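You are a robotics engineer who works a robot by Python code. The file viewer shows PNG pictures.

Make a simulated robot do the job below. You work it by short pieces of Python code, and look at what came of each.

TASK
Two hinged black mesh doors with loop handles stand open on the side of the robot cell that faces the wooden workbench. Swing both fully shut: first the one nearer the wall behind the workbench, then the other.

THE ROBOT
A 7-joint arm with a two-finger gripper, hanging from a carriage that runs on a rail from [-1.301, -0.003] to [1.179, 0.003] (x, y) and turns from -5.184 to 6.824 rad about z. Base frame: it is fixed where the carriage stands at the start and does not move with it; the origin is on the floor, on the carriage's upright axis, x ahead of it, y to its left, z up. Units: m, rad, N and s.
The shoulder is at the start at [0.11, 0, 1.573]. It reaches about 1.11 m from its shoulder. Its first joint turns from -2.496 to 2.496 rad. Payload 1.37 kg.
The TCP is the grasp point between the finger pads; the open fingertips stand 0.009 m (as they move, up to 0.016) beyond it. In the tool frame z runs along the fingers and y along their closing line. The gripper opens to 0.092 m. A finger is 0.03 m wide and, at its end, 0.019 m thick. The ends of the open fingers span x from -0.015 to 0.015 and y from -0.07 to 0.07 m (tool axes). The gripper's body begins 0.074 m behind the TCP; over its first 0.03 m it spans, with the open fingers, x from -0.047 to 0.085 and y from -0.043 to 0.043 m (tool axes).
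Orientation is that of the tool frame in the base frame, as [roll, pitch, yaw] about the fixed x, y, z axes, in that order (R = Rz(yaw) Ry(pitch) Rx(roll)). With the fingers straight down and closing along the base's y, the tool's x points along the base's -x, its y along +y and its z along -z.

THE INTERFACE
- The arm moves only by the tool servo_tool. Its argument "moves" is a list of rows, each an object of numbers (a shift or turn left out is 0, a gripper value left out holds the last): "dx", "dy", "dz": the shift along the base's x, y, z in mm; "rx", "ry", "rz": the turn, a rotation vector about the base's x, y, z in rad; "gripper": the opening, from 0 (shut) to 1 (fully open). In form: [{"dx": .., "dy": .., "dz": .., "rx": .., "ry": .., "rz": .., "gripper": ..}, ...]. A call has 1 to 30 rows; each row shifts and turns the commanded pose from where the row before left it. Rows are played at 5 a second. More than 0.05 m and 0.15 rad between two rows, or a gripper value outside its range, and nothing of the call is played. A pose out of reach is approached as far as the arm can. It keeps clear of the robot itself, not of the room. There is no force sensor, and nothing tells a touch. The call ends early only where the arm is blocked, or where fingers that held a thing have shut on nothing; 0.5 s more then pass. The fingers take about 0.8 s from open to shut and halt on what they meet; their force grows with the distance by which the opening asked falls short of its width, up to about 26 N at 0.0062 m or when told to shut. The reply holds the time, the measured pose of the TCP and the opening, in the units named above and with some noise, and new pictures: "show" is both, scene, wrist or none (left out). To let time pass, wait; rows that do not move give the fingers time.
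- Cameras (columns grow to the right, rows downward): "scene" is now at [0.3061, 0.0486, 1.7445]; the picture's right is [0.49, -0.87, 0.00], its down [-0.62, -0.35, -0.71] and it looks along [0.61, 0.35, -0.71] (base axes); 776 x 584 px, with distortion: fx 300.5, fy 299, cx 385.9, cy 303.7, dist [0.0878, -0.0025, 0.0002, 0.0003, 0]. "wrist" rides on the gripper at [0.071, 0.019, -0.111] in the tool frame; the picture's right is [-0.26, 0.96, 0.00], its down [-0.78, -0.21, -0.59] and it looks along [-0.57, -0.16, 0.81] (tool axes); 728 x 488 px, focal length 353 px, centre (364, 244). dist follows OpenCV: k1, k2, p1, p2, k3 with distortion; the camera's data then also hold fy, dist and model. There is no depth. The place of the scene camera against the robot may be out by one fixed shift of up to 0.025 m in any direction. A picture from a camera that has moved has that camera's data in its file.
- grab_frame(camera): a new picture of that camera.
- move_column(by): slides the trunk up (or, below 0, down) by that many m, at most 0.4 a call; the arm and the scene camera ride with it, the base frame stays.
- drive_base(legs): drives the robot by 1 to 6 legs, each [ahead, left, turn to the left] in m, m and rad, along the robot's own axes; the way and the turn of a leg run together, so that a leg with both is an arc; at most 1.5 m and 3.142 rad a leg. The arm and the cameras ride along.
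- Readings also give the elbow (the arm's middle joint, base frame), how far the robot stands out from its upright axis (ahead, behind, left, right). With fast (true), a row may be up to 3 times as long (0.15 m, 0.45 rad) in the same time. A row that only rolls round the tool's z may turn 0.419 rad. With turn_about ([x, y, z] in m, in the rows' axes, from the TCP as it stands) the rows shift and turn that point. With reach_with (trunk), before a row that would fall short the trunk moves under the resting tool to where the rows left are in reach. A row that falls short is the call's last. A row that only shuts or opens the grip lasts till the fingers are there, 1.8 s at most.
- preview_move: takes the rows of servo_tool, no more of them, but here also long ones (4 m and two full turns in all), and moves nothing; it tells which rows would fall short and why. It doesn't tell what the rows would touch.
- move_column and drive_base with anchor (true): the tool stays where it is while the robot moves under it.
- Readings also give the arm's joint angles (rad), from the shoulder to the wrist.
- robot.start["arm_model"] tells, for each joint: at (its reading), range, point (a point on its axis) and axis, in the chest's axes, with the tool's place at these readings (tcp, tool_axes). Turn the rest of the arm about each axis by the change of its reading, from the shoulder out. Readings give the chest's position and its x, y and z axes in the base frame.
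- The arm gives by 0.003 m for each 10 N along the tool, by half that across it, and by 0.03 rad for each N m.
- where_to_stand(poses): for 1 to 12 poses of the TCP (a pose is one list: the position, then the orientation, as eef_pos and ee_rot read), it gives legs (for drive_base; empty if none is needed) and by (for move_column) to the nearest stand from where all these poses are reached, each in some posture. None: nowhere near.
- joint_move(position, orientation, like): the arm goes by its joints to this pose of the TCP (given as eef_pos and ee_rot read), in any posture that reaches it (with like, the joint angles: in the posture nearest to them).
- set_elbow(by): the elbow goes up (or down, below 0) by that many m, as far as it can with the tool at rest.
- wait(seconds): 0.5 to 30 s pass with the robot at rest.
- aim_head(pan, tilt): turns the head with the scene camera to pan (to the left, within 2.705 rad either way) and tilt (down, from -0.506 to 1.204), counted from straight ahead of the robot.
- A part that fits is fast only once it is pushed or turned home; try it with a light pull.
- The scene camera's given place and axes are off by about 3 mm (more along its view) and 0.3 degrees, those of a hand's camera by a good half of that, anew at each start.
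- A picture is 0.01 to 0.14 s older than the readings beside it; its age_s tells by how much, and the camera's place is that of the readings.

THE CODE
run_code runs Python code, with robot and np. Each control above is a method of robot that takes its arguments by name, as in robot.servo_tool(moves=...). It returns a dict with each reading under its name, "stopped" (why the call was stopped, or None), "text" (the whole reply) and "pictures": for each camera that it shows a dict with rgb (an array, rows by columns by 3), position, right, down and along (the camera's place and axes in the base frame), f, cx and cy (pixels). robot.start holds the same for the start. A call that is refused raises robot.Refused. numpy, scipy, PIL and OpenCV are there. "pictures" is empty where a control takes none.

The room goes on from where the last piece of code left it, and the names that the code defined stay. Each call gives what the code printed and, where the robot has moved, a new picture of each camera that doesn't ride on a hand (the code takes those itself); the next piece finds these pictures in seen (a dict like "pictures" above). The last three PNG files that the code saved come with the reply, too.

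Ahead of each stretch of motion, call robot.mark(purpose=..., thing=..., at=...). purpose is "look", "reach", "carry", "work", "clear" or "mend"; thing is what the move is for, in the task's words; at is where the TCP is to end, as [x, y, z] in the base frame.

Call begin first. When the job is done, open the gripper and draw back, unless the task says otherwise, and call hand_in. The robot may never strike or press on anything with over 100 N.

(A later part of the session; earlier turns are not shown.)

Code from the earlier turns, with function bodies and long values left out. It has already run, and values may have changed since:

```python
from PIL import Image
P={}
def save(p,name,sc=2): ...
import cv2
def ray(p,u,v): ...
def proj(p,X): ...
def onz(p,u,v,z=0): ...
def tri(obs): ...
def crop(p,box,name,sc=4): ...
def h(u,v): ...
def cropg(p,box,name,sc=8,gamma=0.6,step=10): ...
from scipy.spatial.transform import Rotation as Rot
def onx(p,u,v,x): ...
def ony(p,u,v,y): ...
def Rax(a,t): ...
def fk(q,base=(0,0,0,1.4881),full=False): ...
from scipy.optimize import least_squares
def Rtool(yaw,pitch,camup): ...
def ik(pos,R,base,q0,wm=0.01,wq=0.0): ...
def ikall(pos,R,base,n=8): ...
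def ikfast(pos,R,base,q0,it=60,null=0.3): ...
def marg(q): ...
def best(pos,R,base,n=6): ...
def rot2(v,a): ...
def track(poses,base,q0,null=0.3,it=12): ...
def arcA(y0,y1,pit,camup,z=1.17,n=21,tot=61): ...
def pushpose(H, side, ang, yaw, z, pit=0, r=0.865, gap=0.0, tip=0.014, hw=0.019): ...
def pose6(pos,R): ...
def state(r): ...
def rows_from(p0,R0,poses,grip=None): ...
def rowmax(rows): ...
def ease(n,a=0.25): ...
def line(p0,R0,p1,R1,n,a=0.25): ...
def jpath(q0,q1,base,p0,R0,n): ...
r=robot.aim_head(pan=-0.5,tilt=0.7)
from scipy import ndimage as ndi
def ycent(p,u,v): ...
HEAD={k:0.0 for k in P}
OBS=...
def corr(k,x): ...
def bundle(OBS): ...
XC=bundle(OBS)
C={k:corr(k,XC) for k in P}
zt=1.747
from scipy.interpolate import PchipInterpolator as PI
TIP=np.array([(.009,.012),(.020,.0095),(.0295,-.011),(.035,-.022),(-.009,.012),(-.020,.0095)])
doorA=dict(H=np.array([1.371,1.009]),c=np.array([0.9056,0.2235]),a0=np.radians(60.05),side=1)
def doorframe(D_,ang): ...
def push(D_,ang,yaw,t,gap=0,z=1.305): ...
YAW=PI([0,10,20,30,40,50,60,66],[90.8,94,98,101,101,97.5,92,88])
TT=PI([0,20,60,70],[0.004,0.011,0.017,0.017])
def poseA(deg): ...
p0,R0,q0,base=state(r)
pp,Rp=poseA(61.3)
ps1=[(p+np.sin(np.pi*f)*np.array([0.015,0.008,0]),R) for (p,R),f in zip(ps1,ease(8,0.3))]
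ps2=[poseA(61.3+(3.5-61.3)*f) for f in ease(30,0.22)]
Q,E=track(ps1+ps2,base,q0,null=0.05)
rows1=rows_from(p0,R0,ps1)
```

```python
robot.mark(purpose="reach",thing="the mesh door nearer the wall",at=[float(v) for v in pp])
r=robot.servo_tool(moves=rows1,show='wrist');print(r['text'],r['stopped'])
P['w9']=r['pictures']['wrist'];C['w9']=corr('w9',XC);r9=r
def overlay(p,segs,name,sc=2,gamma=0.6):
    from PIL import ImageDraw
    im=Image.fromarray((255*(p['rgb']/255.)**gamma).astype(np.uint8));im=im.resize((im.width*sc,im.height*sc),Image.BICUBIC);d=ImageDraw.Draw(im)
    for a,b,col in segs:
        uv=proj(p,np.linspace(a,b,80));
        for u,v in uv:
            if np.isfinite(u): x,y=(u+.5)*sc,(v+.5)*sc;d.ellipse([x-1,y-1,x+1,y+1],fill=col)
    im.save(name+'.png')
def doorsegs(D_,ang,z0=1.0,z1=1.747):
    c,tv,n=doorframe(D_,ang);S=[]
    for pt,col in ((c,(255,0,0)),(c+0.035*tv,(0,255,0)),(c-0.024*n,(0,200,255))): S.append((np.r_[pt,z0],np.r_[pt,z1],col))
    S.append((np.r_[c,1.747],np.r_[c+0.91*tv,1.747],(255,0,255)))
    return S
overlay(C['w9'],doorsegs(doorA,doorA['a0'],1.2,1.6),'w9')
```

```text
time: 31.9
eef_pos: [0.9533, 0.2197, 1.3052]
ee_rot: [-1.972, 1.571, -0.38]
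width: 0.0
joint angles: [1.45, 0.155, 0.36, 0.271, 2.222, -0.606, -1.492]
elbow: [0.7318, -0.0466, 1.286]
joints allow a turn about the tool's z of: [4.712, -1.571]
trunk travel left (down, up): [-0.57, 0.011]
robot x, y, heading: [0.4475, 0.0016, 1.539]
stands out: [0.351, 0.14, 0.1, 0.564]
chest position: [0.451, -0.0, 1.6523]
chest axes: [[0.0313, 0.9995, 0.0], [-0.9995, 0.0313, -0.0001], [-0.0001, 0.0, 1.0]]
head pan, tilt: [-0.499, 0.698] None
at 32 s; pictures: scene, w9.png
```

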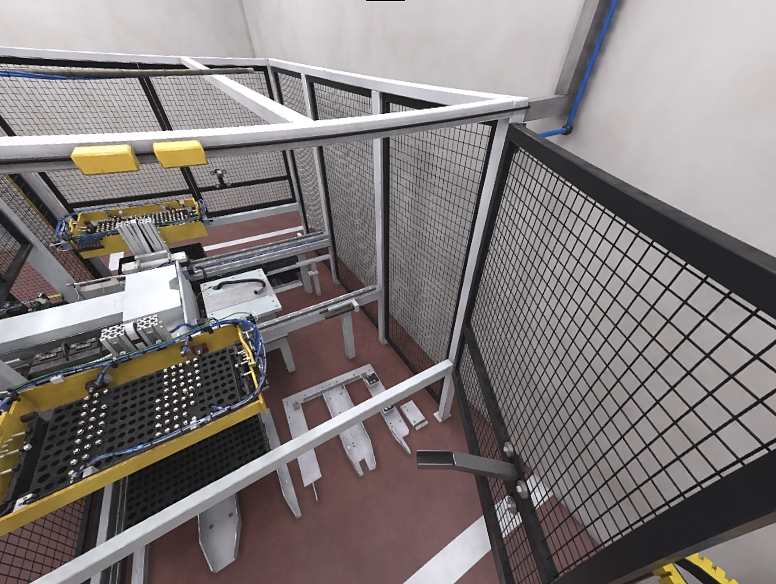

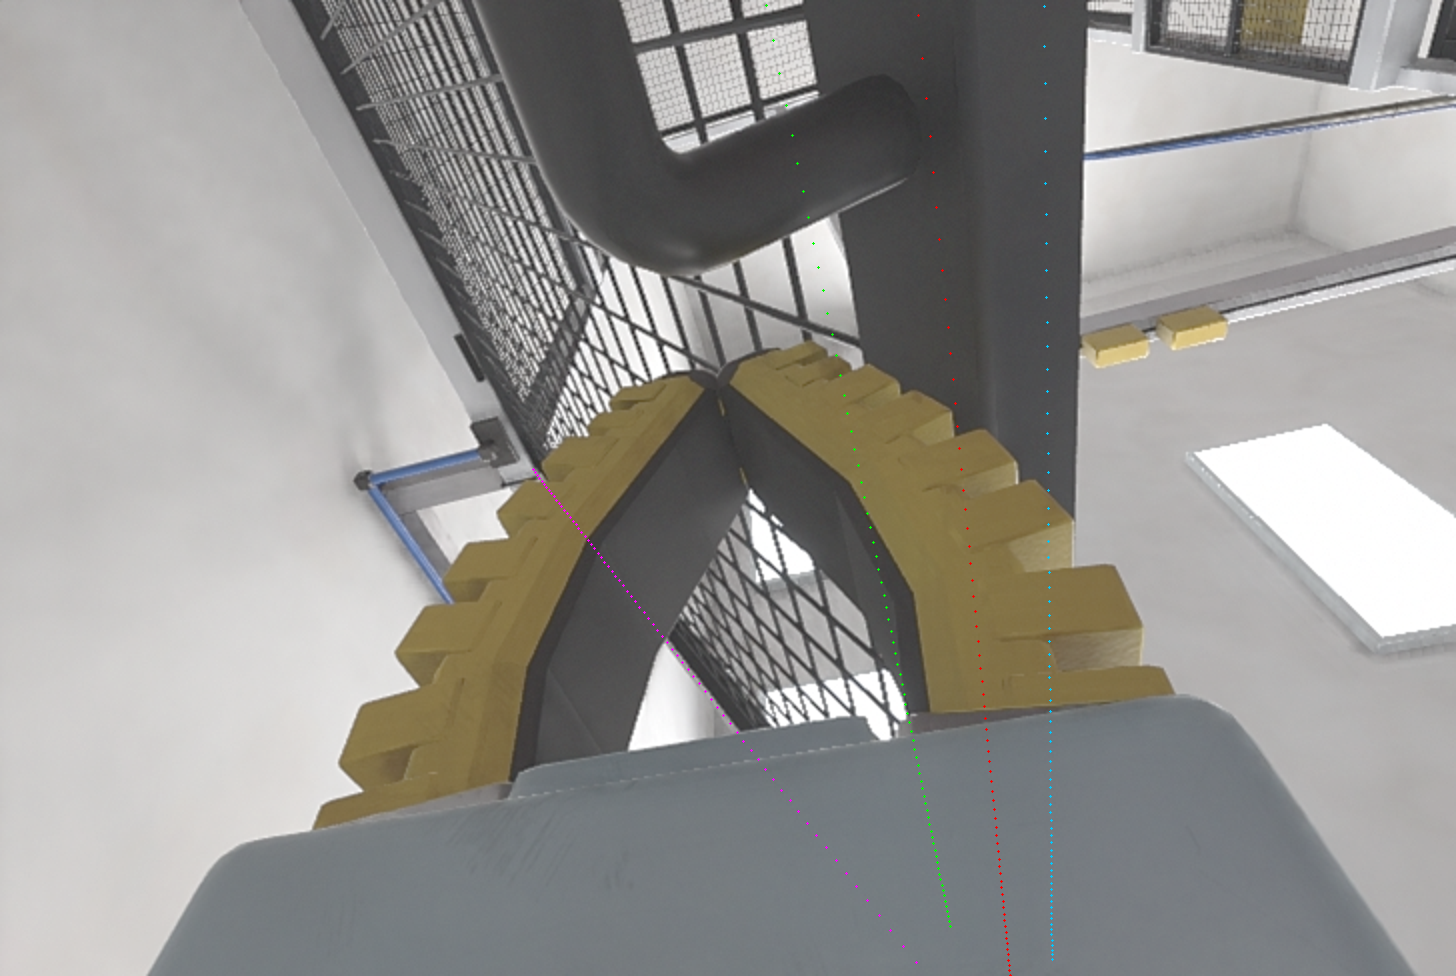

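```python
def vline(obs):
    A=[];b=[]
    for p,u,v in obs:
        o,d=ray(p,u,v);n=np.array([-d[1],d[0]]);n/=np.linalg.norm(n);A.append(n);b.append(n@o[:2])
    A=np.array(A);b=np.array(b);x=np.linalg.lstsq(A,b,rcond=None)[0];return x,np.round(A@x-b,4)
for S in (P,C):
    print('inner free corner',vline([(S['w9'],*h(1087,5)),(S['w9'],*h(1076,480)),(S['w6'],*h(1450,20)),(S['w6'],*h(1256,725)),(S['s6'],355.5,540)]))
    print('outer free corner',vline([(S['w9'],*h(962,60)),(S['w9'],*h(988,410)),(S['w6'],*h(1216,690)),(S['w5'],*h(230,225)),(S['w5'],*h(455,555))]))
    print('outer mesh corner',vline([(S['w9'],*h(806,5)),(S['w9'],*h(862,340)),(S['w6'],*h(1253,2)),(S['w6'],*h(1165,660))]))
    print('handle',vline([(S['w9'],*h(548,5)),(S['w5'],*h(70,95)),(S['s0'],447,288)]))
```

```text
inner free corner (array([0.8843, 0.2334]), array([-0.001 , -0.001 ,  0.0015,  0.0007, -0.0004]))
outer free corner (array([0.9061, 0.2149]), array([ 0.0004, -0.0001, -0.0004,  0.0004, -0.0003]))
outer mesh corner (array([ 0.9467, -0.0059]), array([ 0.0001, -0.0001,  0.    ,  0.    ]))
handle (array([0.9551, 0.2116]), array([-0.0003,  0.0012, -0.001 ]))
inner free corner (array([0.8818, 0.2315]), array([-0.0013, -0.0012,  0.0016,  0.0011, -0.0005]))
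outer free corner (array([0.9016, 0.2193]), array([-0.0001, -0.0005,  0.0006, -0.0001,  0.    ]))
outer mesh corner (array([ 0.9585, -0.1491]), array([ 0.0001, -0.0006,  0.    ,  0.0005]))
handle (array([0.9499, 0.213 ]), array([ 0.0005, -0.0021,  0.0018]))
at 32 s; pictures: none, as the robot has not moved
```

```python
doorA['c']=np.array([0.904,0.220])
ps2=[poseA(61.3+(3.2-61.3)*f) for f in ease(30,0.22)]
rows2=rows_from(pp,Rp,ps2);print(rowmax(rows2))
pv=robot.preview_move(moves=rows2)['text'];print(pv)
if pv.startswith('every'):
    robot.mark(purpose="work",thing="the mesh door nearer the wall",at=[float(v) for v in poseA(0)[0]])
    r=robot.servo_tool(moves=rows2,show='both');print(r['text'],r['stopped']);cmd=ps2[-1];print(cmd[0])
    P['w10']=r['pictures']['wrist'];P['s10']=r['pictures']['scene'];r10=r
    for k in ('w10','s10'): C[k]=corr(k,XC)
    overlay(C['w10'],doorsegs(doorA,np.radians(3.2),1.2,1.6),'w10');overlay(C['s10'],doorsegs(doorA,np.radians(3.2)),'s10',2,0.8)
```

```text
(np.float64(39.19675760276685), np.float64(0.022569055403574897))
every row is in reach
time: 38.6
eef_pos: [0.4827, 0.9551, 1.3052]
ee_rot: [-0.652, 1.567, 0.947]
width: 0.0
joint angles: [-0.37, 0.237, 0.269, 0.192, 2.203, -0.021, -1.808]
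elbow: [0.4801, 0.4762, 1.3104]
joints allow a turn about the tool's z of: [5.236, -2.094]
trunk travel left (down, up): [-0.57, 0.011]
robot x, y, heading: [0.4475, 0.0016, 1.539]
stands out: [0.97, 0.14, 0.113, 0.127]
chest position: [0.4509, 0.0001, 1.6523]
chest axes: [[0.0312, 0.9995, 0.0001], [-0.9995, 0.0312, 0.0001], [0.0001, -0.0001, 1.0]]
head pan, tilt: [-0.499, 0.698] None
[0.4808 0.9577 1.305 ]
at 39 s; pictures: scene, w10.png, s10.png
```

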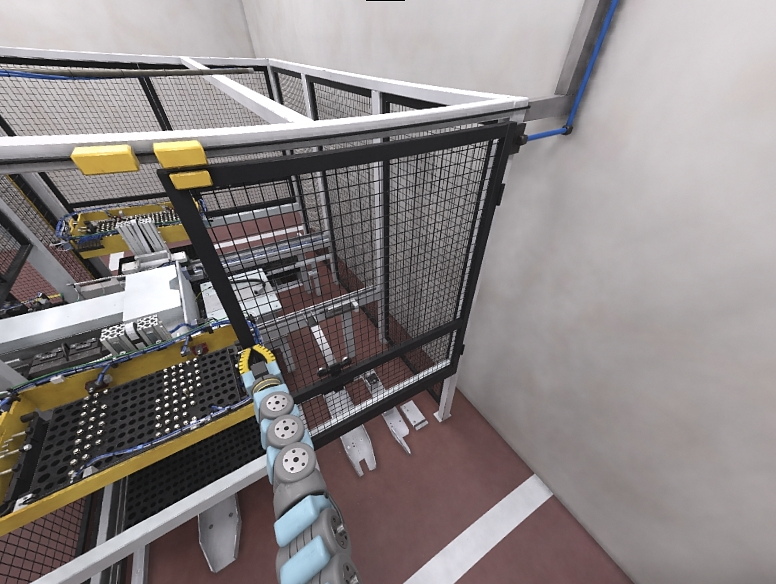

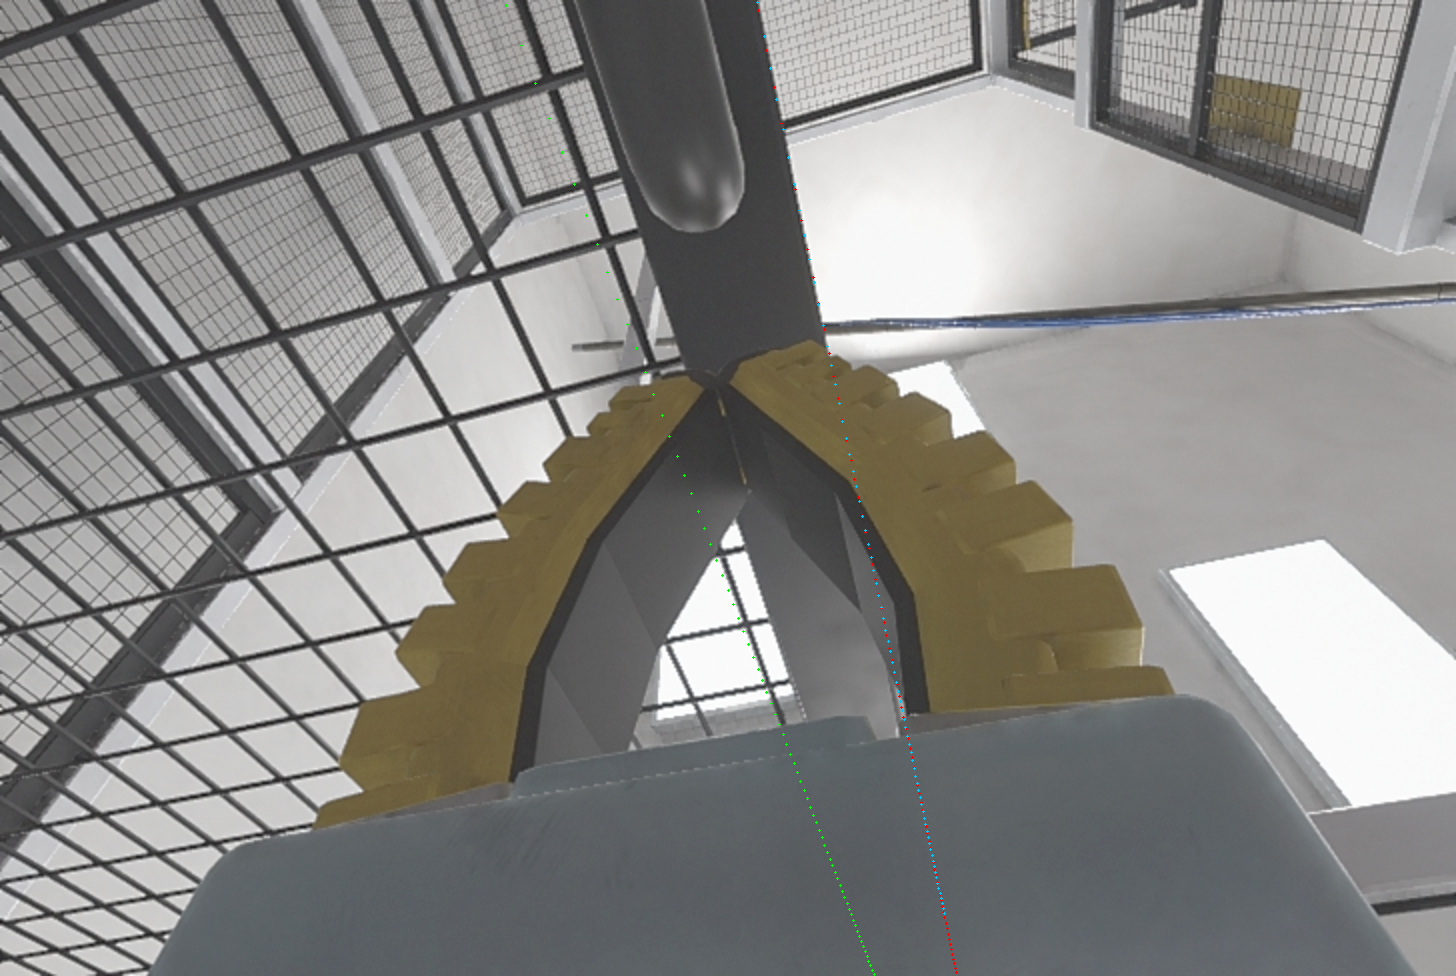

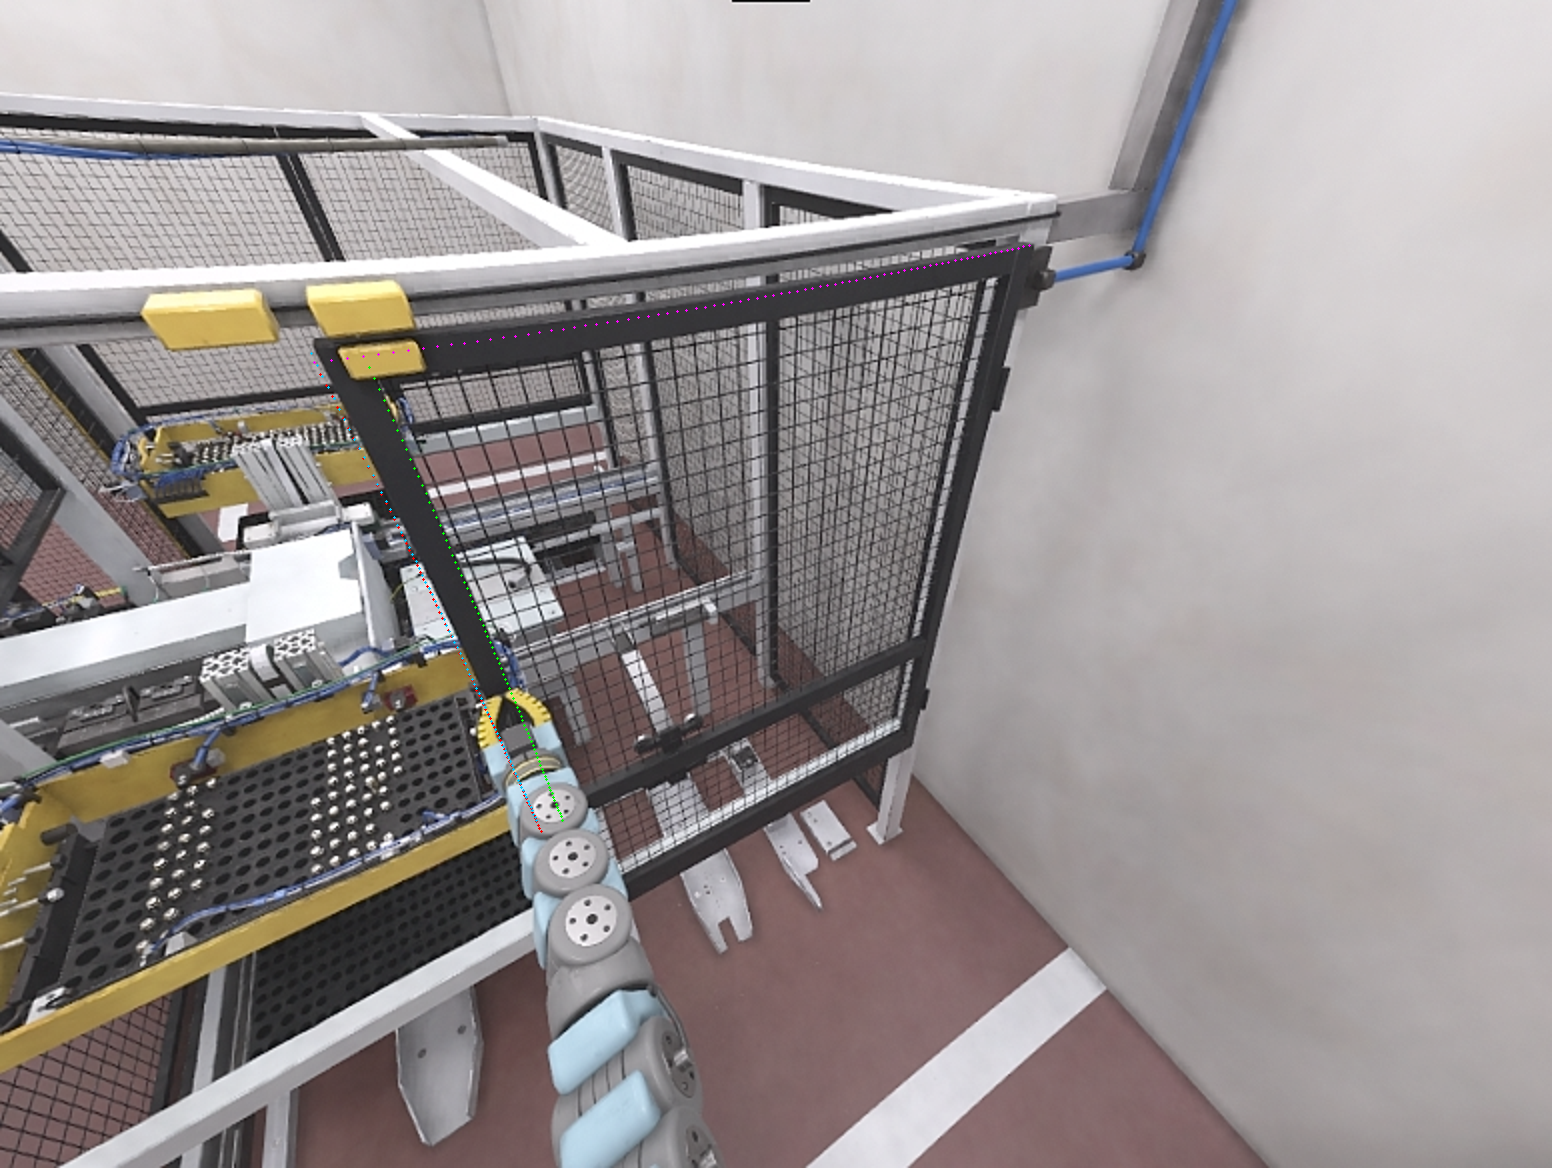

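```python
def edge(p,u,v,du,dv,L=5):
    g=p['rgb'].astype(float).mean(2);ts=np.arange(-L,L+.01,.1)
    prof=np.mean([ndi.map_coordinates(g,[v+dv*ts,u+du*ts],order=1)],0)
    d=np.abs(ndi.gaussian_filter1d(prof,6,order=1));t=ts[np.argmax(d)];return u+du*t,v+dv*t
w=C['w10']
for v,ua,ub in ((80,307,395),(140,328,406),(20,293,382)):
    a=edge(w,ua,v,1,0,8);b=edge(w,ub,v,1,0,8)
    print(a,b,[(y,round(ony(w,*a,y)[0]-ony(w,*b,y)[0],4),round(ony(w,*b,y)[0],4)) for y in (0.99,1.0,1.01)])
g=robot.grab_frame(camera='scene');P['s10b']=g['pictures']['scene']
cropg(P['s10b'],(130,120,260,210),'c1',10,0.6)
cropg(P['s10b'],(230,330,470,480),'c2',6,0.6)
cropg(P['s10b'],(420,85,560,175),'c3',10,0.6)
print('yellow door block',[ony(C['s10'],*ycent(P['s10'],191,179),y) for y in (0.98,0.995,1.01)])
print(tri([(C['s6'],*ycent(P['s6'],382,485)),(C['s5'],536,343)]))
```

```text
(np.float64(307.29999999999995), np.float64(80.0)) (np.float64(394.7), np.float64(80.0)) [(0.99, np.float64(0.0317), np.float64(0.4537)), (1.0, np.float64(0.0339), np.float64(0.4531)), (1.01, np.float64(0.0361), np.float64(0.4525))]
(np.float64(327.2), np.float64(140.0)) (np.float64(406.49999999999994), np.float64(140.0)) [(0.99, np.float64(0.0317), np.float64(0.4539)), (1.0, np.float64(0.0339), np.float64(0.4533)), (1.01, np.float64(0.0361), np.float64(0.4528))]
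(np.float64(287.0), np.float64(20.0)) (np.float64(382.79999999999995), np.float64(20.0)) [(0.99, np.float64(0.0318), np.float64(0.4535)), (1.0, np.float64(0.034), np.float64(0.453)), (1.01, np.float64(0.0362), np.float64(0.4524))]
yellow door block [array([0.5022, 0.98  , 1.7405]), array([0.502 , 0.995 , 1.7363]), array([0.5018, 1.01  , 1.7321])]
(array([0.9252, 0.2496, 1.7497]), [0.0044, 0.0044])
at 39 s; pictures: c1.png, c2.png, c3.png
```

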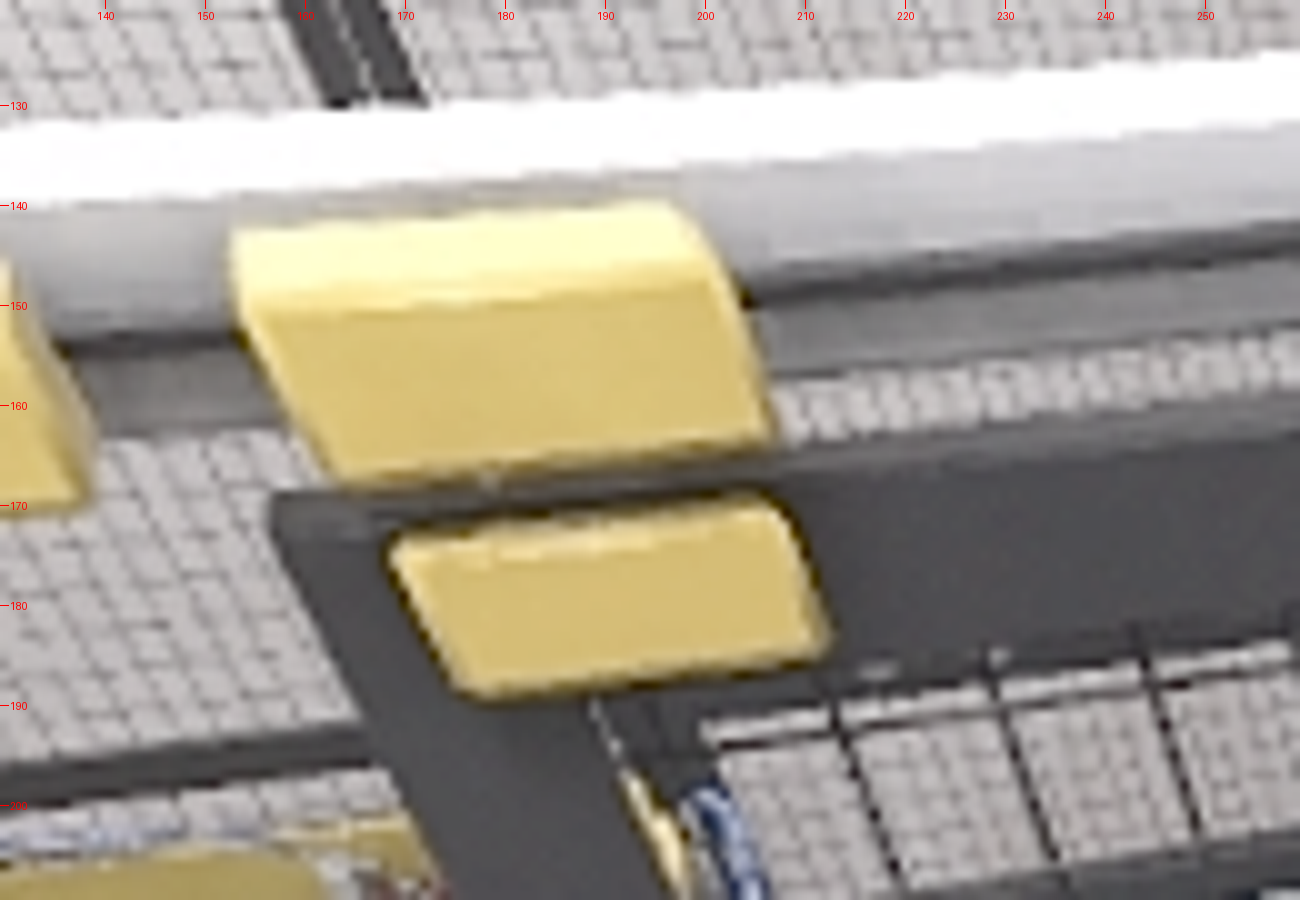

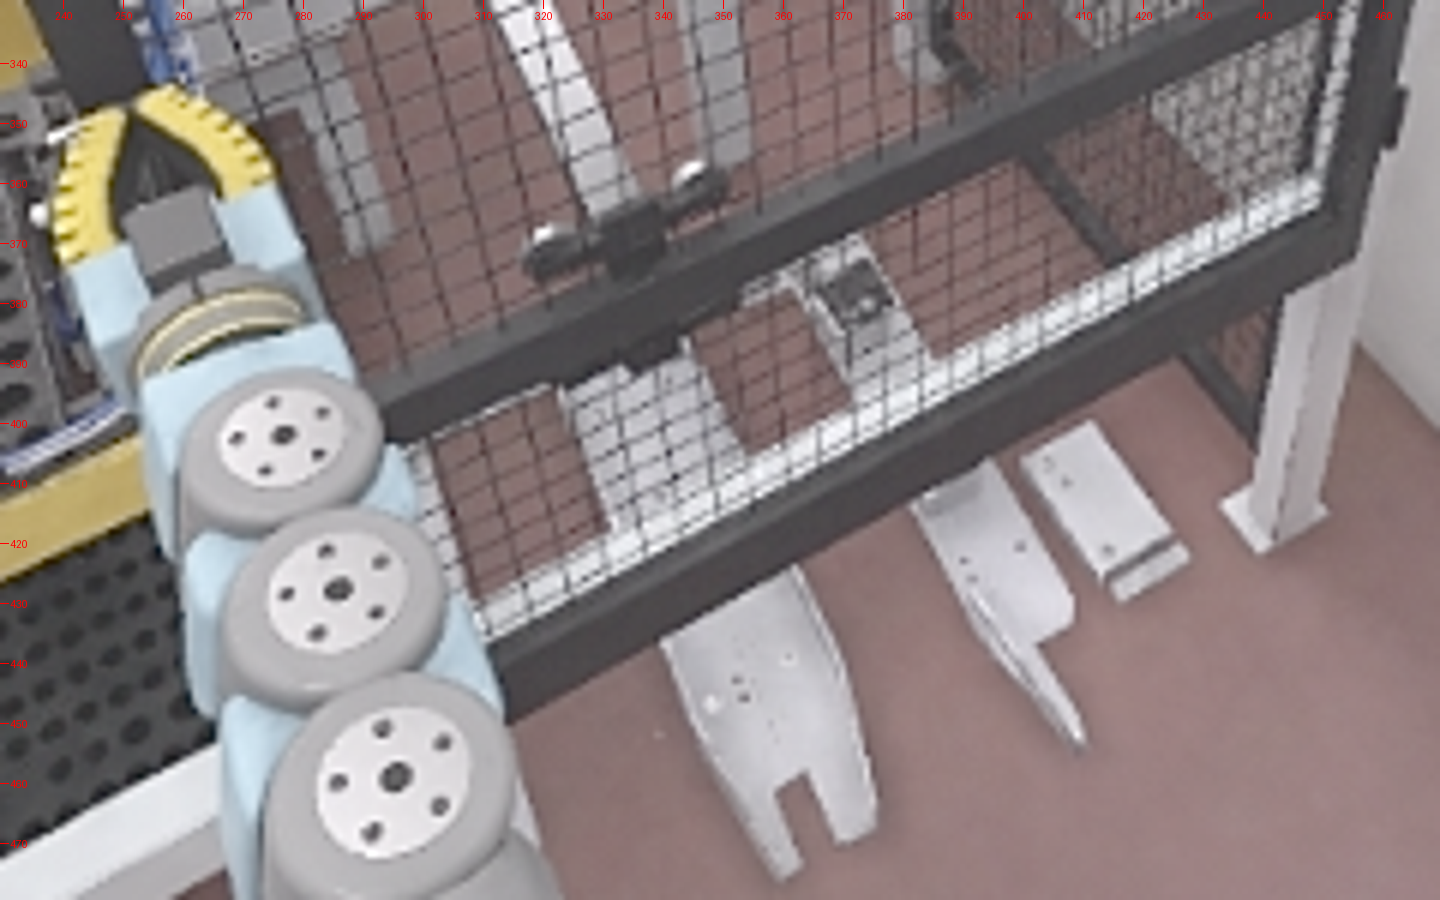

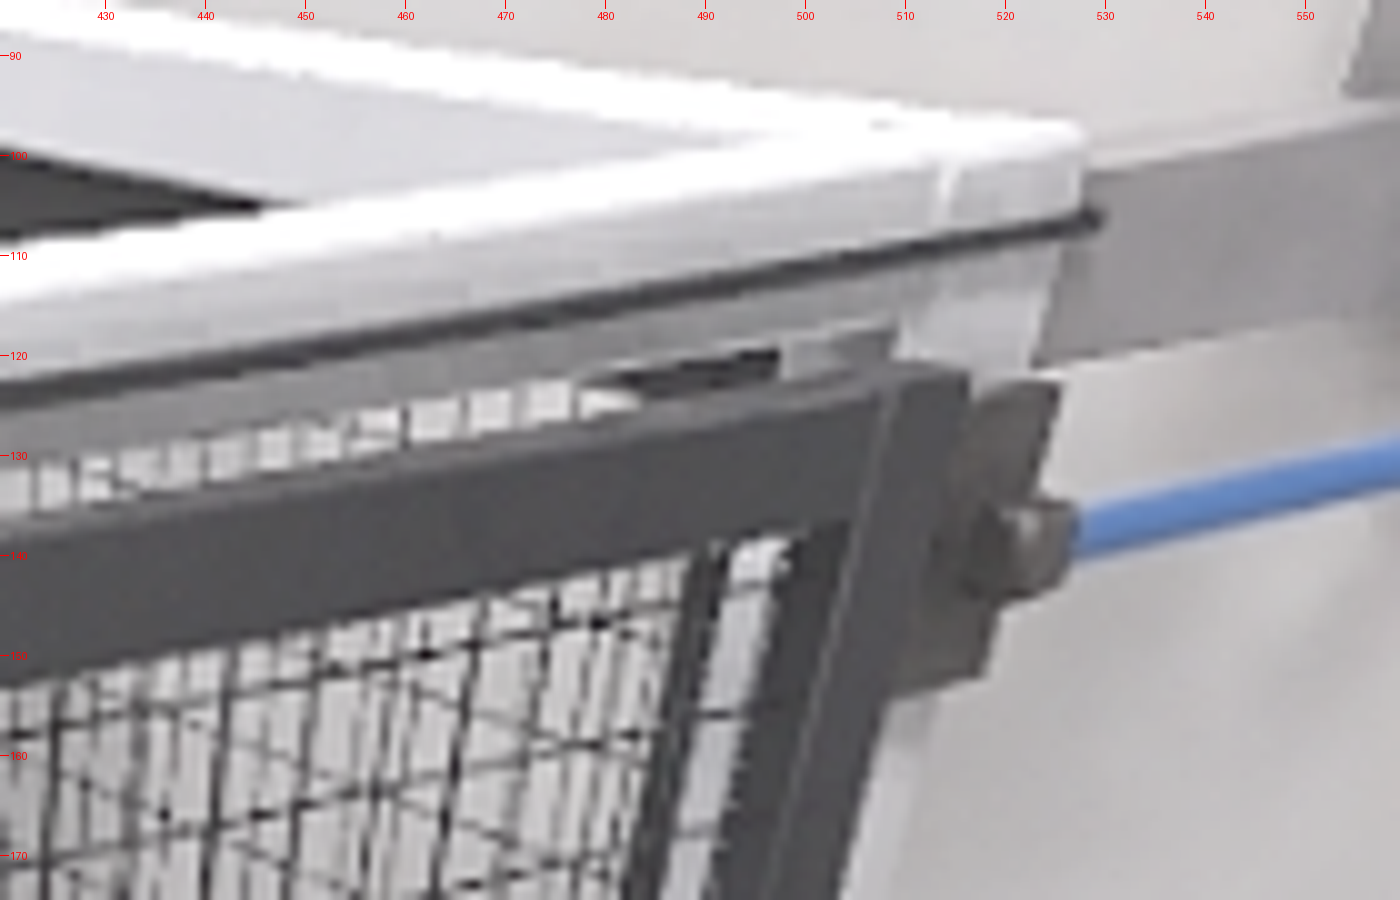

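```python
steps=np.array([6,10,9,7,5,3.]);rows=[dict(dx=float(-8*v/steps.sum()),dy=float(v)) for v in steps]
print(robot.preview_move(moves=rows)['text'])
robot.mark(purpose="work",thing="the mesh door nearer the wall",at=[0.475,0.995,1.305])
r=robot.servo_tool(moves=rows,show='both');print(r['text'],r['stopped'])
P['w11']=r['pictures']['wrist'];P['s11']=r['pictures']['scene'];r11=r
for k in ('w11','s11'): C[k]=corr(k,XC)
def shift(a,b,box):
    A=a['rgb'][box[1]:box[3],box[0]:box[2]].astype(np.float32).mean(2);B=b['rgb'][box[1]:box[3],box[0]:box[2]].astype(np.float32).mean(2)
    return cv2.findTransformECC(A,B,np.eye(2,3,dtype=np.float32),cv2.MOTION_TRANSLATION,(3,100,1e-6),None,1)[1][:,2]
print(ycent(P['s10'],191,179),ycent(P['s11'],191,179),shift(P['s10'],P['s11'],(312,352,356,398)),shift(P['s10'],P['s11'],(60,135,145,180)))
overlay(C['w11'],[],'w11')
```

```text
every row is in reach
time: 40.2
eef_pos: [0.4774, 0.9892, 1.3066]
ee_rot: [0.42, 1.568, 2.012]
width: 0.0011
joint angles: [-0.005, 0.293, 0.012, 0.152, 2.494, -0.038, -2.478]
elbow: [0.471, 0.5153, 1.3226]
joints allow a turn about the tool's z of: [6.109, -0.524]
trunk travel left (down, up): [-0.57, 0.011]
robot x, y, heading: [0.4475, 0.0016, 1.539]
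stands out: [1.002, 0.141, 0.1, 0.127]
chest position: [0.4516, -0.0001, 1.6532]
chest axes: [[0.0317, 0.9995, -0.0014], [-0.9995, 0.0317, -0.0004], [-0.0004, 0.0015, 1.0]]
head pan, tilt: [-0.499, 0.698] None
(np.float64(190.74289405684755), np.float64(179.04263565891472)) (np.float64(189.85070785070786), np.float64(178.07593307593308)) [-0.4713 -0.5589] [-1.2013 -1.1789]
at 40 s; pictures: scene, w11.png
```

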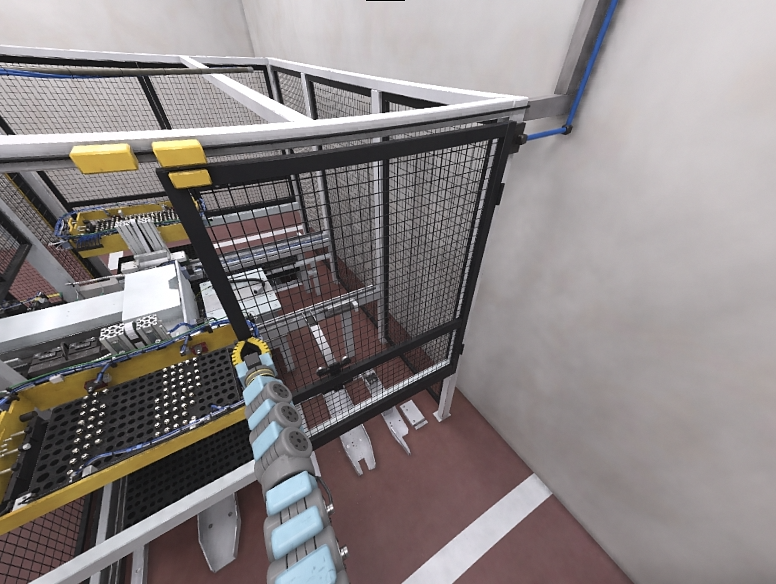

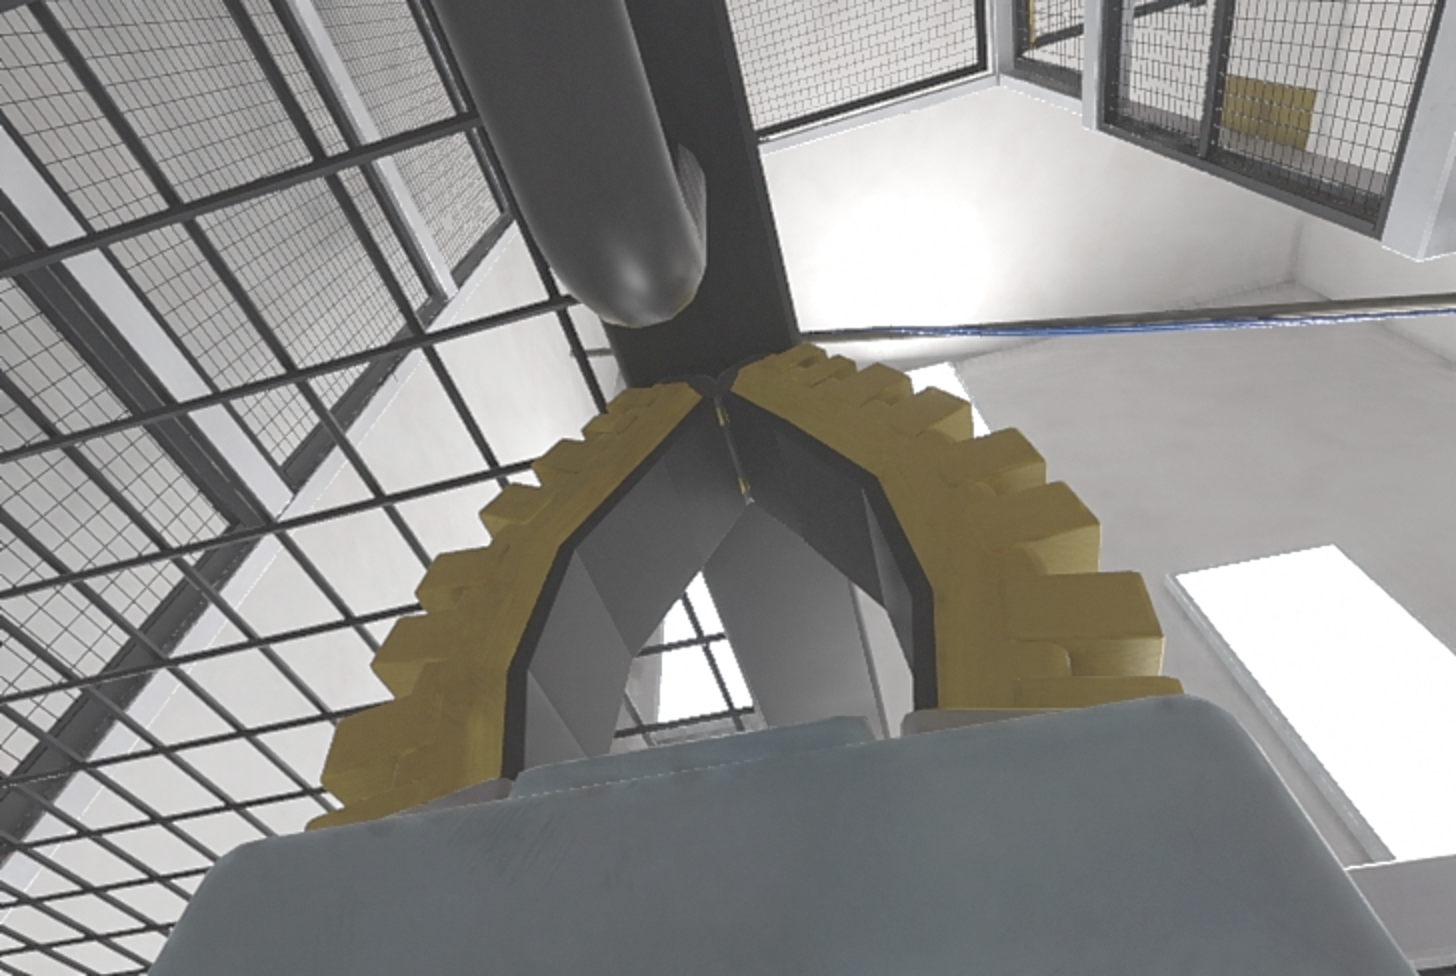

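```python
from scipy.interpolate import CubicSpline
print('B inner free corner',vline([(C['s1'],*h(452,440)),(C['s1'],*h(600,1100)),(C['s2'],*h(1332,5)),(C['s2'],*h(985,690))]))
print('B outer free corner',vline([(C['s1'],*h(350,425)),(C['s1'],*h(578,1160)),(C['s2'],*h(1205,10)),(C['s2'],*h(948,672))]))
print('B inner mesh corner',vline([(C['s1'],*h(495,488)),(C['s7'],*h(47,1110))]))
doorB=dict(H=np.array([-0.425,0.985]),c=np.array([0.017,0.232]),a0=np.radians(59.5),side=-1)
def poseB(deg): return push(doorB,np.radians(deg),np.pi-np.radians(float(YAW(deg)))+np.radians(1.6)*max(0,1-deg/20),float(TT(deg)))
def via(W,n,a=0.2):
    W=np.array(W,float);d=np.r_[0,np.cumsum(np.linalg.norm(np.diff(W[:,:3],axis=0),axis=1))]
    cs=CubicSpline(d,W[:,:3],bc_type='natural');yw=PI(d,W[:,3])
    return [(cs(f*d[-1]),Rtool(np.radians(float(yw(f*d[-1]))),0,False)) for f in ease(n,a)]
p0,R0,q0,base=state(r)
pb=poseB(61)[0];print(pb)
W=[[*p0,91],[0.455,0.88,1.305,85],[0.33,0.58,1.305,78],[0.19,0.30,1.305,84],[0.11,0.18,1.305,90],[0.02,0.145,1.305,94],[*pb,88.6]]
ps=via(W,30)
Q,E=track(ps,base,q0,null=0.05)
for q,e,(p,_) in zip(Q,E,ps): print(np.round(q,2),round(e,4),round(marg(q),2),np.round(p,3),np.round(fk(q,base,True)[3][9],2))
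print(robot.preview_move(moves=rows_from(p0,R0,ps))['text'])
```

```text
B inner free corner (array([0.04  , 0.2431]), array([ 0.0022, -0.0021, -0.0001, -0.0001]))
B outer free corner (array([0.0193, 0.2352]), array([-0.0003,  0.0004, -0.0008,  0.0008]))
B inner mesh corner (array([0.0185, 0.2799]), array([0., 0.]))
[-0.0313  0.2265  1.305 ]
[-0.    0.28  0.01  0.16  2.42 -0.03 -2.41] 0.0 0.32 [0.477 0.985 1.307] [0.47 0.51 1.32]
[-0.06  0.27  0.04  0.19  2.04 -0.01 -1.98] 0.0 0.29 [0.475 0.974 1.306] [0.47 0.5  1.31]
[-0.38  0.24  0.25  0.2   1.85  0.01 -1.48] 0.0 0.4 [0.471 0.956 1.306] [0.47 0.48 1.31]
[-0.67  0.19  0.42  0.2   2.09  0.05 -1.42] 0.0 0.66 [0.466 0.93  1.306] [0.47 0.45 1.31]
[-0.85  0.12  0.52  0.22  2.43  0.11 -1.48] 0.0 0.83 [0.459 0.897 1.305] [0.49 0.42 1.31]
[-0.84  0.05  0.55  0.3   2.63  0.19 -1.54] 0.0 0.88 [0.449 0.857 1.305] [0.51 0.4  1.31]
[-0.77  0.02  0.55  0.37  2.68  0.26 -1.59] 0.0 0.87 [0.435 0.814 1.305] [0.52 0.37 1.3 ]
[-0.7  -0.01  0.53  0.43  2.67  0.32 -1.65] 0.0 0.84 [0.419 0.771 1.304] [0.53 0.35 1.29]
[-0.67 -0.03  0.5   0.48  2.62  0.38 -1.7 ] 0.0 0.79 [0.402 0.729 1.304] [0.52 0.32 1.28]
[-0.69 -0.05  0.47  0.52  2.56  0.42 -1.74] 0.0 0.74 [0.383 0.688 1.305] [0.51 0.3  1.27]
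[-0.74 -0.07  0.43  0.55  2.47  0.47 -1.78] 0.0 0.81 [0.364 0.647 1.305] [0.5  0.28 1.26]
[-0.84 -0.09  0.4   0.58  2.37  0.51 -1.81] 0.0 0.85 [0.343 0.606 1.305] [0.49 0.26 1.25]
[-0.98 -0.11  0.37  0.59  2.27  0.56 -1.84] 0.0 0.89 [0.323 0.565 1.305] [0.48 0.24 1.24]
[-1.15 -0.13  0.34  0.6   2.15  0.6  -1.87] 0.0 0.9 [0.302 0.525 1.305] [0.46 0.22 1.24]
[-1.36 -0.13  0.3   0.6   2.02  0.65 -1.91] 0.0 0.95 [0.281 0.484 1.305] [0.45 0.21 1.23]
[-1.57 -0.13  0.25  0.6   1.88  0.69 -1.95] 0.0 1.01 [0.26  0.443 1.305] [0.43 0.19 1.22]
[-1.77 -0.12  0.2   0.59  1.73  0.72 -2.  ] 0.0 1.05 [0.24  0.403 1.305] [0.41 0.17 1.21]
[-1.93 -0.1   0.15  0.57  1.59  0.73 -2.04] 0.0 1.07 [0.22  0.363 1.305] [0.39 0.14 1.21]
[-2.06 -0.08  0.09  0.55  1.46  0.73 -2.06] 0.0 1.08 [0.201 0.322 1.305] [0.37 0.11 1.2 ]
[-2.14 -0.05  0.04  0.53  1.36  0.73 -2.06] 0.0 1.07 [0.182 0.282 1.305] [0.35 0.07 1.2 ]
[-2.2  -0.02 -0.01  0.51  1.27  0.72 -2.05] 0.0 1.06 [0.161 0.243 1.305] [0.34 0.03 1.2 ]
[-2.23  0.01 -0.05  0.48  1.22  0.71 -2.02] 0.0 1.05 [0.135 0.205 1.305] [ 0.33 -0.    1.21]
[-2.21  0.05 -0.08  0.44  1.2   0.7  -1.97] 0.0 1.03 [0.1   0.172 1.305] [ 0.31 -0.04  1.22]
[-2.17  0.09 -0.1   0.4   1.21  0.69 -1.91] 0.0 1.01 [0.056 0.147 1.305] [ 0.28 -0.06  1.23]
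[-2.1   0.12 -0.12  0.37  1.22  0.67 -1.86] 0.0 0.98 [0.018 0.146 1.305] [ 0.25 -0.07  1.24]
[-2.02  0.13 -0.13  0.35  1.23  0.65 -1.83] 0.0 0.96 [-0.004  0.165  1.305] [ 0.23 -0.06  1.25]
[-1.94  0.14 -0.13  0.34  1.24  0.64 -1.81] 0.0 0.94 [-0.017  0.189  1.305] [ 0.21 -0.05  1.25]
[-1.88  0.15 -0.14  0.33  1.24  0.63 -1.79] 0.0 0.93 [-0.025  0.209  1.305] [ 0.2  -0.04  1.25]
[-1.83  0.15 -0.15  0.33  1.23  0.63 -1.78] 0.0 0.92 [-0.03   0.222  1.305] [ 0.19 -0.03  1.26]
[-1.81  0.15 -0.16  0.32  1.22  0.63 -1.77] 0.0 0.92 [-0.031  0.227  1.305] [ 0.19 -0.03  1.26]
every row is in reach
at 40 s; pictures: scene
```

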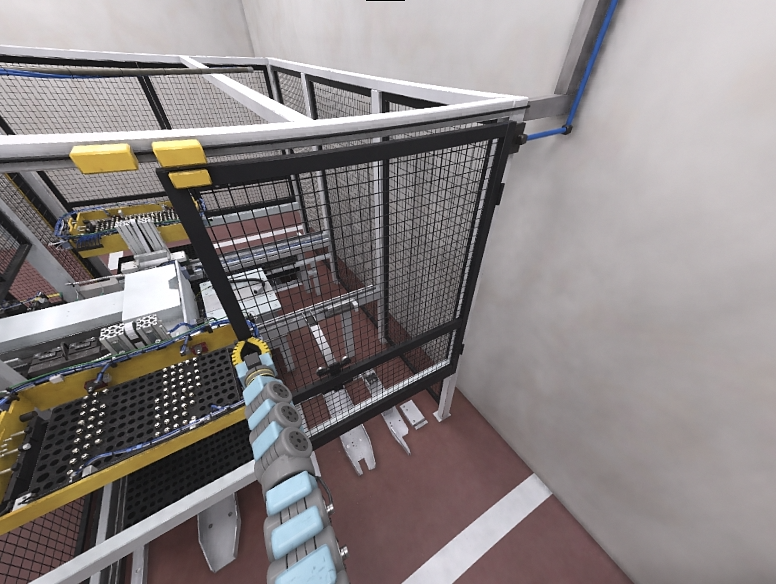

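```python
doorB['c']=np.array([0.019,0.234]);pb=poseB(61.3)[0]
out=[]
for y1,y2,y3,y4 in ((85,92,100,100),(88,96,104,104),(90,100,110,108),(92,105,115,110),(85,90,96,98)):
  for dz in (0,-0.04,-0.08):
    W=[[*p0,91],[0.455,0.88,1.305+dz*.1,89],[0.32,0.59,1.305+dz*.75,y1],[0.17,0.32,1.305+dz,y2],[0.105,0.19,1.305+dz*.7,y3],[0.02,0.145,1.305+dz*.1,y4],[*pb,88.8]]
    ps=via(W,30);Q,E=track(ps,base,q0,null=0.05)
    print((y1,y2,y3,y4),dz,round(max(marg(q) for q in Q),2),np.round(np.abs(Q[:,[0,4,6]]).max(0),2),np.round(Q[15],2),np.round(Q[-1],2),robot.preview_move(moves=rows_from(p0,R0,ps))['text'][:150])
```

```text
(85, 92, 100, 100) 0 1.14 [2.33 2.81 2.38] [-1.47 -0.14  0.34  0.61  2.08  0.66 -1.88] [-1.89  0.15 -0.09  0.33  1.32  0.64 -1.79] every row is in reach
(85, 92, 100, 100) -0.04 1.12 [2.31 2.77 2.38] [-1.56 -0.15  0.31  0.58  2.06  0.66 -1.76] [-1.87  0.15 -0.11  0.33  1.29  0.64 -1.79] every row is in reach
(85, 92, 100, 100) -0.08 1.09 [2.28 2.73 2.38] [-1.65 -0.15  0.27  0.54  2.03  0.65 -1.65] [-1.83  0.15 -0.14  0.32  1.25  0.63 -1.78] every row is in reach
(88, 96, 104, 104) 0 1.14 [2.37 2.8  2.38] [-1.41 -0.16  0.35  0.62  2.11  0.64 -1.86] [-1.92  0.15 -0.07  0.33  1.35  0.65 -1.8 ] every row is in reach
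(88, 96, 104, 104) -0.04 1.11 [2.34 2.76 2.38] [-1.51 -0.16  0.32  0.59  2.08  0.64 -1.74] [-1.89  0.15 -0.1   0.33  1.32  0.64 -1.79] every row is in reach
(88, 96, 104, 104) -0.08 1.08 [2.31 2.7  2.38] [-1.62 -0.17  0.28  0.55  2.04  0.63 -1.64] [-1.85  0.15 -0.13  0.33  1.27  0.63 -1.78] every row is in reach
(90, 100, 110, 108) 0 1.13 [2.42 2.79 2.38] [-1.35 -0.17  0.36  0.63  2.14  0.61 -1.84] [-1.95  0.15 -0.05  0.33  1.39  0.65 -1.8 ] every row is in reach
(90, 100, 110, 108) -0.04 1.1 [2.39 2.74 2.38] [-1.46 -0.17  0.33  0.6   2.1   0.61 -1.73] [-1.91  0.15 -0.08  0.33  1.35  0.64 -1.8 ] every row is in reach
(90, 100, 110, 108) -0.08 1.06 [2.36 2.69 2.39] [-1.58 -0.18  0.29  0.56  2.05  0.61 -1.62] [-1.87  0.15 -0.11  0.33  1.3   0.64 -1.79] every row is in reach
(92, 105, 115, 110) 0 1.13 [2.45 2.79 2.38] [-1.26 -0.18  0.37  0.64  2.18  0.58 -1.83] [-1.98  0.15 -0.02  0.33  1.43  0.66 -1.81] every row is in reach
(92, 105, 115, 110) -0.04 1.1 [2.43 2.74 2.38] [-1.39 -0.19  0.35  0.6   2.13  0.58 -1.71] [-1.94  0.15 -0.06  0.33  1.38  0.65 -1.8 ] every row is in reach
(92, 105, 115, 110) -0.08 1.06 [2.39 2.69 2.39] [-1.53 -0.19  0.3   0.57  2.07  0.58 -1.61] [-1.89  0.15 -0.1   0.33  1.32  0.64 -1.79] every row is in reach
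(85, 90, 96, 98) 0 1.14 [2.3  2.81 2.38] [-1.48 -0.14  0.34  0.61  2.07  0.67 -1.88] [-1.88  0.15 -0.1   0.33  1.31  0.64 -1.79] every row is in reach
(85, 90, 96, 98) -0.04 1.12 [2.27 2.77 2.38] [-1.56 -0.15  0.31  0.58  2.05  0.66 -1.76] [-1.85  0.15 -0.12  0.33  1.28  0.63 -1.78] every row is in reach
(85, 90, 96, 98) -0.08 1.09 [2.24 2.73 2.38] [-1.65 -0.15  0.27  0.54  2.02  0.66 -1.65] [-1.82  0.15 -0.15  0.32  1.24  0.63 -1.78] every row is in reach
at 40 s; pictures: scene
```

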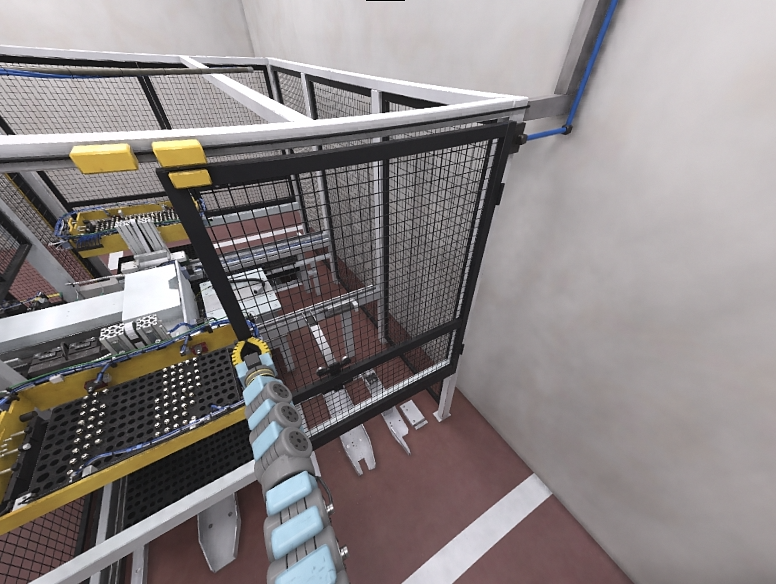

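```python
W=[[*p0,91],[0.455,0.88,1.302,89],[0.32,0.59,1.28,90],[0.17,0.32,1.27,100]]
ps=via(W,21,0.2);Q,E=track(ps,base,q0,null=0.4,it=20)
print([round(float(marg(q)),2) for q in Q],Q[-1])
rows=rows_from(p0,R0,ps);print(rowmax(rows))
pv=robot.preview_move(moves=rows)['text'];print(pv)
if pv.startswith('every'):
    robot.mark(purpose="clear",thing="the mesh door nearer the wall",at=[0.17,0.32,1.27])
    r=robot.servo_tool(moves=rows,show='both');print(r['text'],r['stopped'])
    P['w12']=r['pictures']['wrist'];P['s12']=r['pictures']['scene'];r12=r
    print(ycent(P['s10'],191,179),ycent(P['s12'],191,179),shift(P['s10'],P['s12'],(312,352,356,398)),shift(P['s10'],P['s12'],(60,135,145,180)))
    save(P['w12'],'w12');save(P['s12'],'s12')
```

```text
[0.32, 0.27, 0.2, 0.28, 0.4, 0.5, 0.58, 0.65, 0.71, 0.76, 0.8, 0.83, 0.85, 0.87, 0.88, 0.87, 0.86, 0.84, 0.83, 0.81, 0.81] [-1.8054 -0.1083 -0.2995  0.5565 -2.074  -0.4159  1.3325]
(np.float64(44.50485971854688), np.float64(0.03147152341458349))
every row is in reach
time: 45.9
eef_pos: [0.1673, 0.3274, 1.2694]
ee_rot: [-2.977, 1.563, -1.228]
width: 0.0
joint angles: [-1.637, -0.115, -0.499, 0.55, 0.689, 0.302, -1.613]
elbow: [0.3973, -0.0498, 1.268]
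joints allow a turn about the tool's z of: [4.887, -1.571]
trunk travel left (down, up): [-0.57, 0.011]
robot x, y, heading: [0.4475, 0.0016, 1.539]
stands out: [0.351, 0.14, 0.323, 0.161]
chest position: [0.4502, 0.0008, 1.6533]
chest axes: [[0.0313, 0.9995, 0.0], [-0.9995, 0.0313, 0.0], [0.0, 0.0, 1.0]]
head pan, tilt: [-0.499, 0.698] None
(np.float64(190.74289405684755), np.float64(179.04263565891472)) (np.float64(190.7609819121447), np.float64(179.04005167958655)) [-0.0026 -0.0203] [0.1429 0.1177]
at 46 s; pictures: scene, w12.png, s12.png
```

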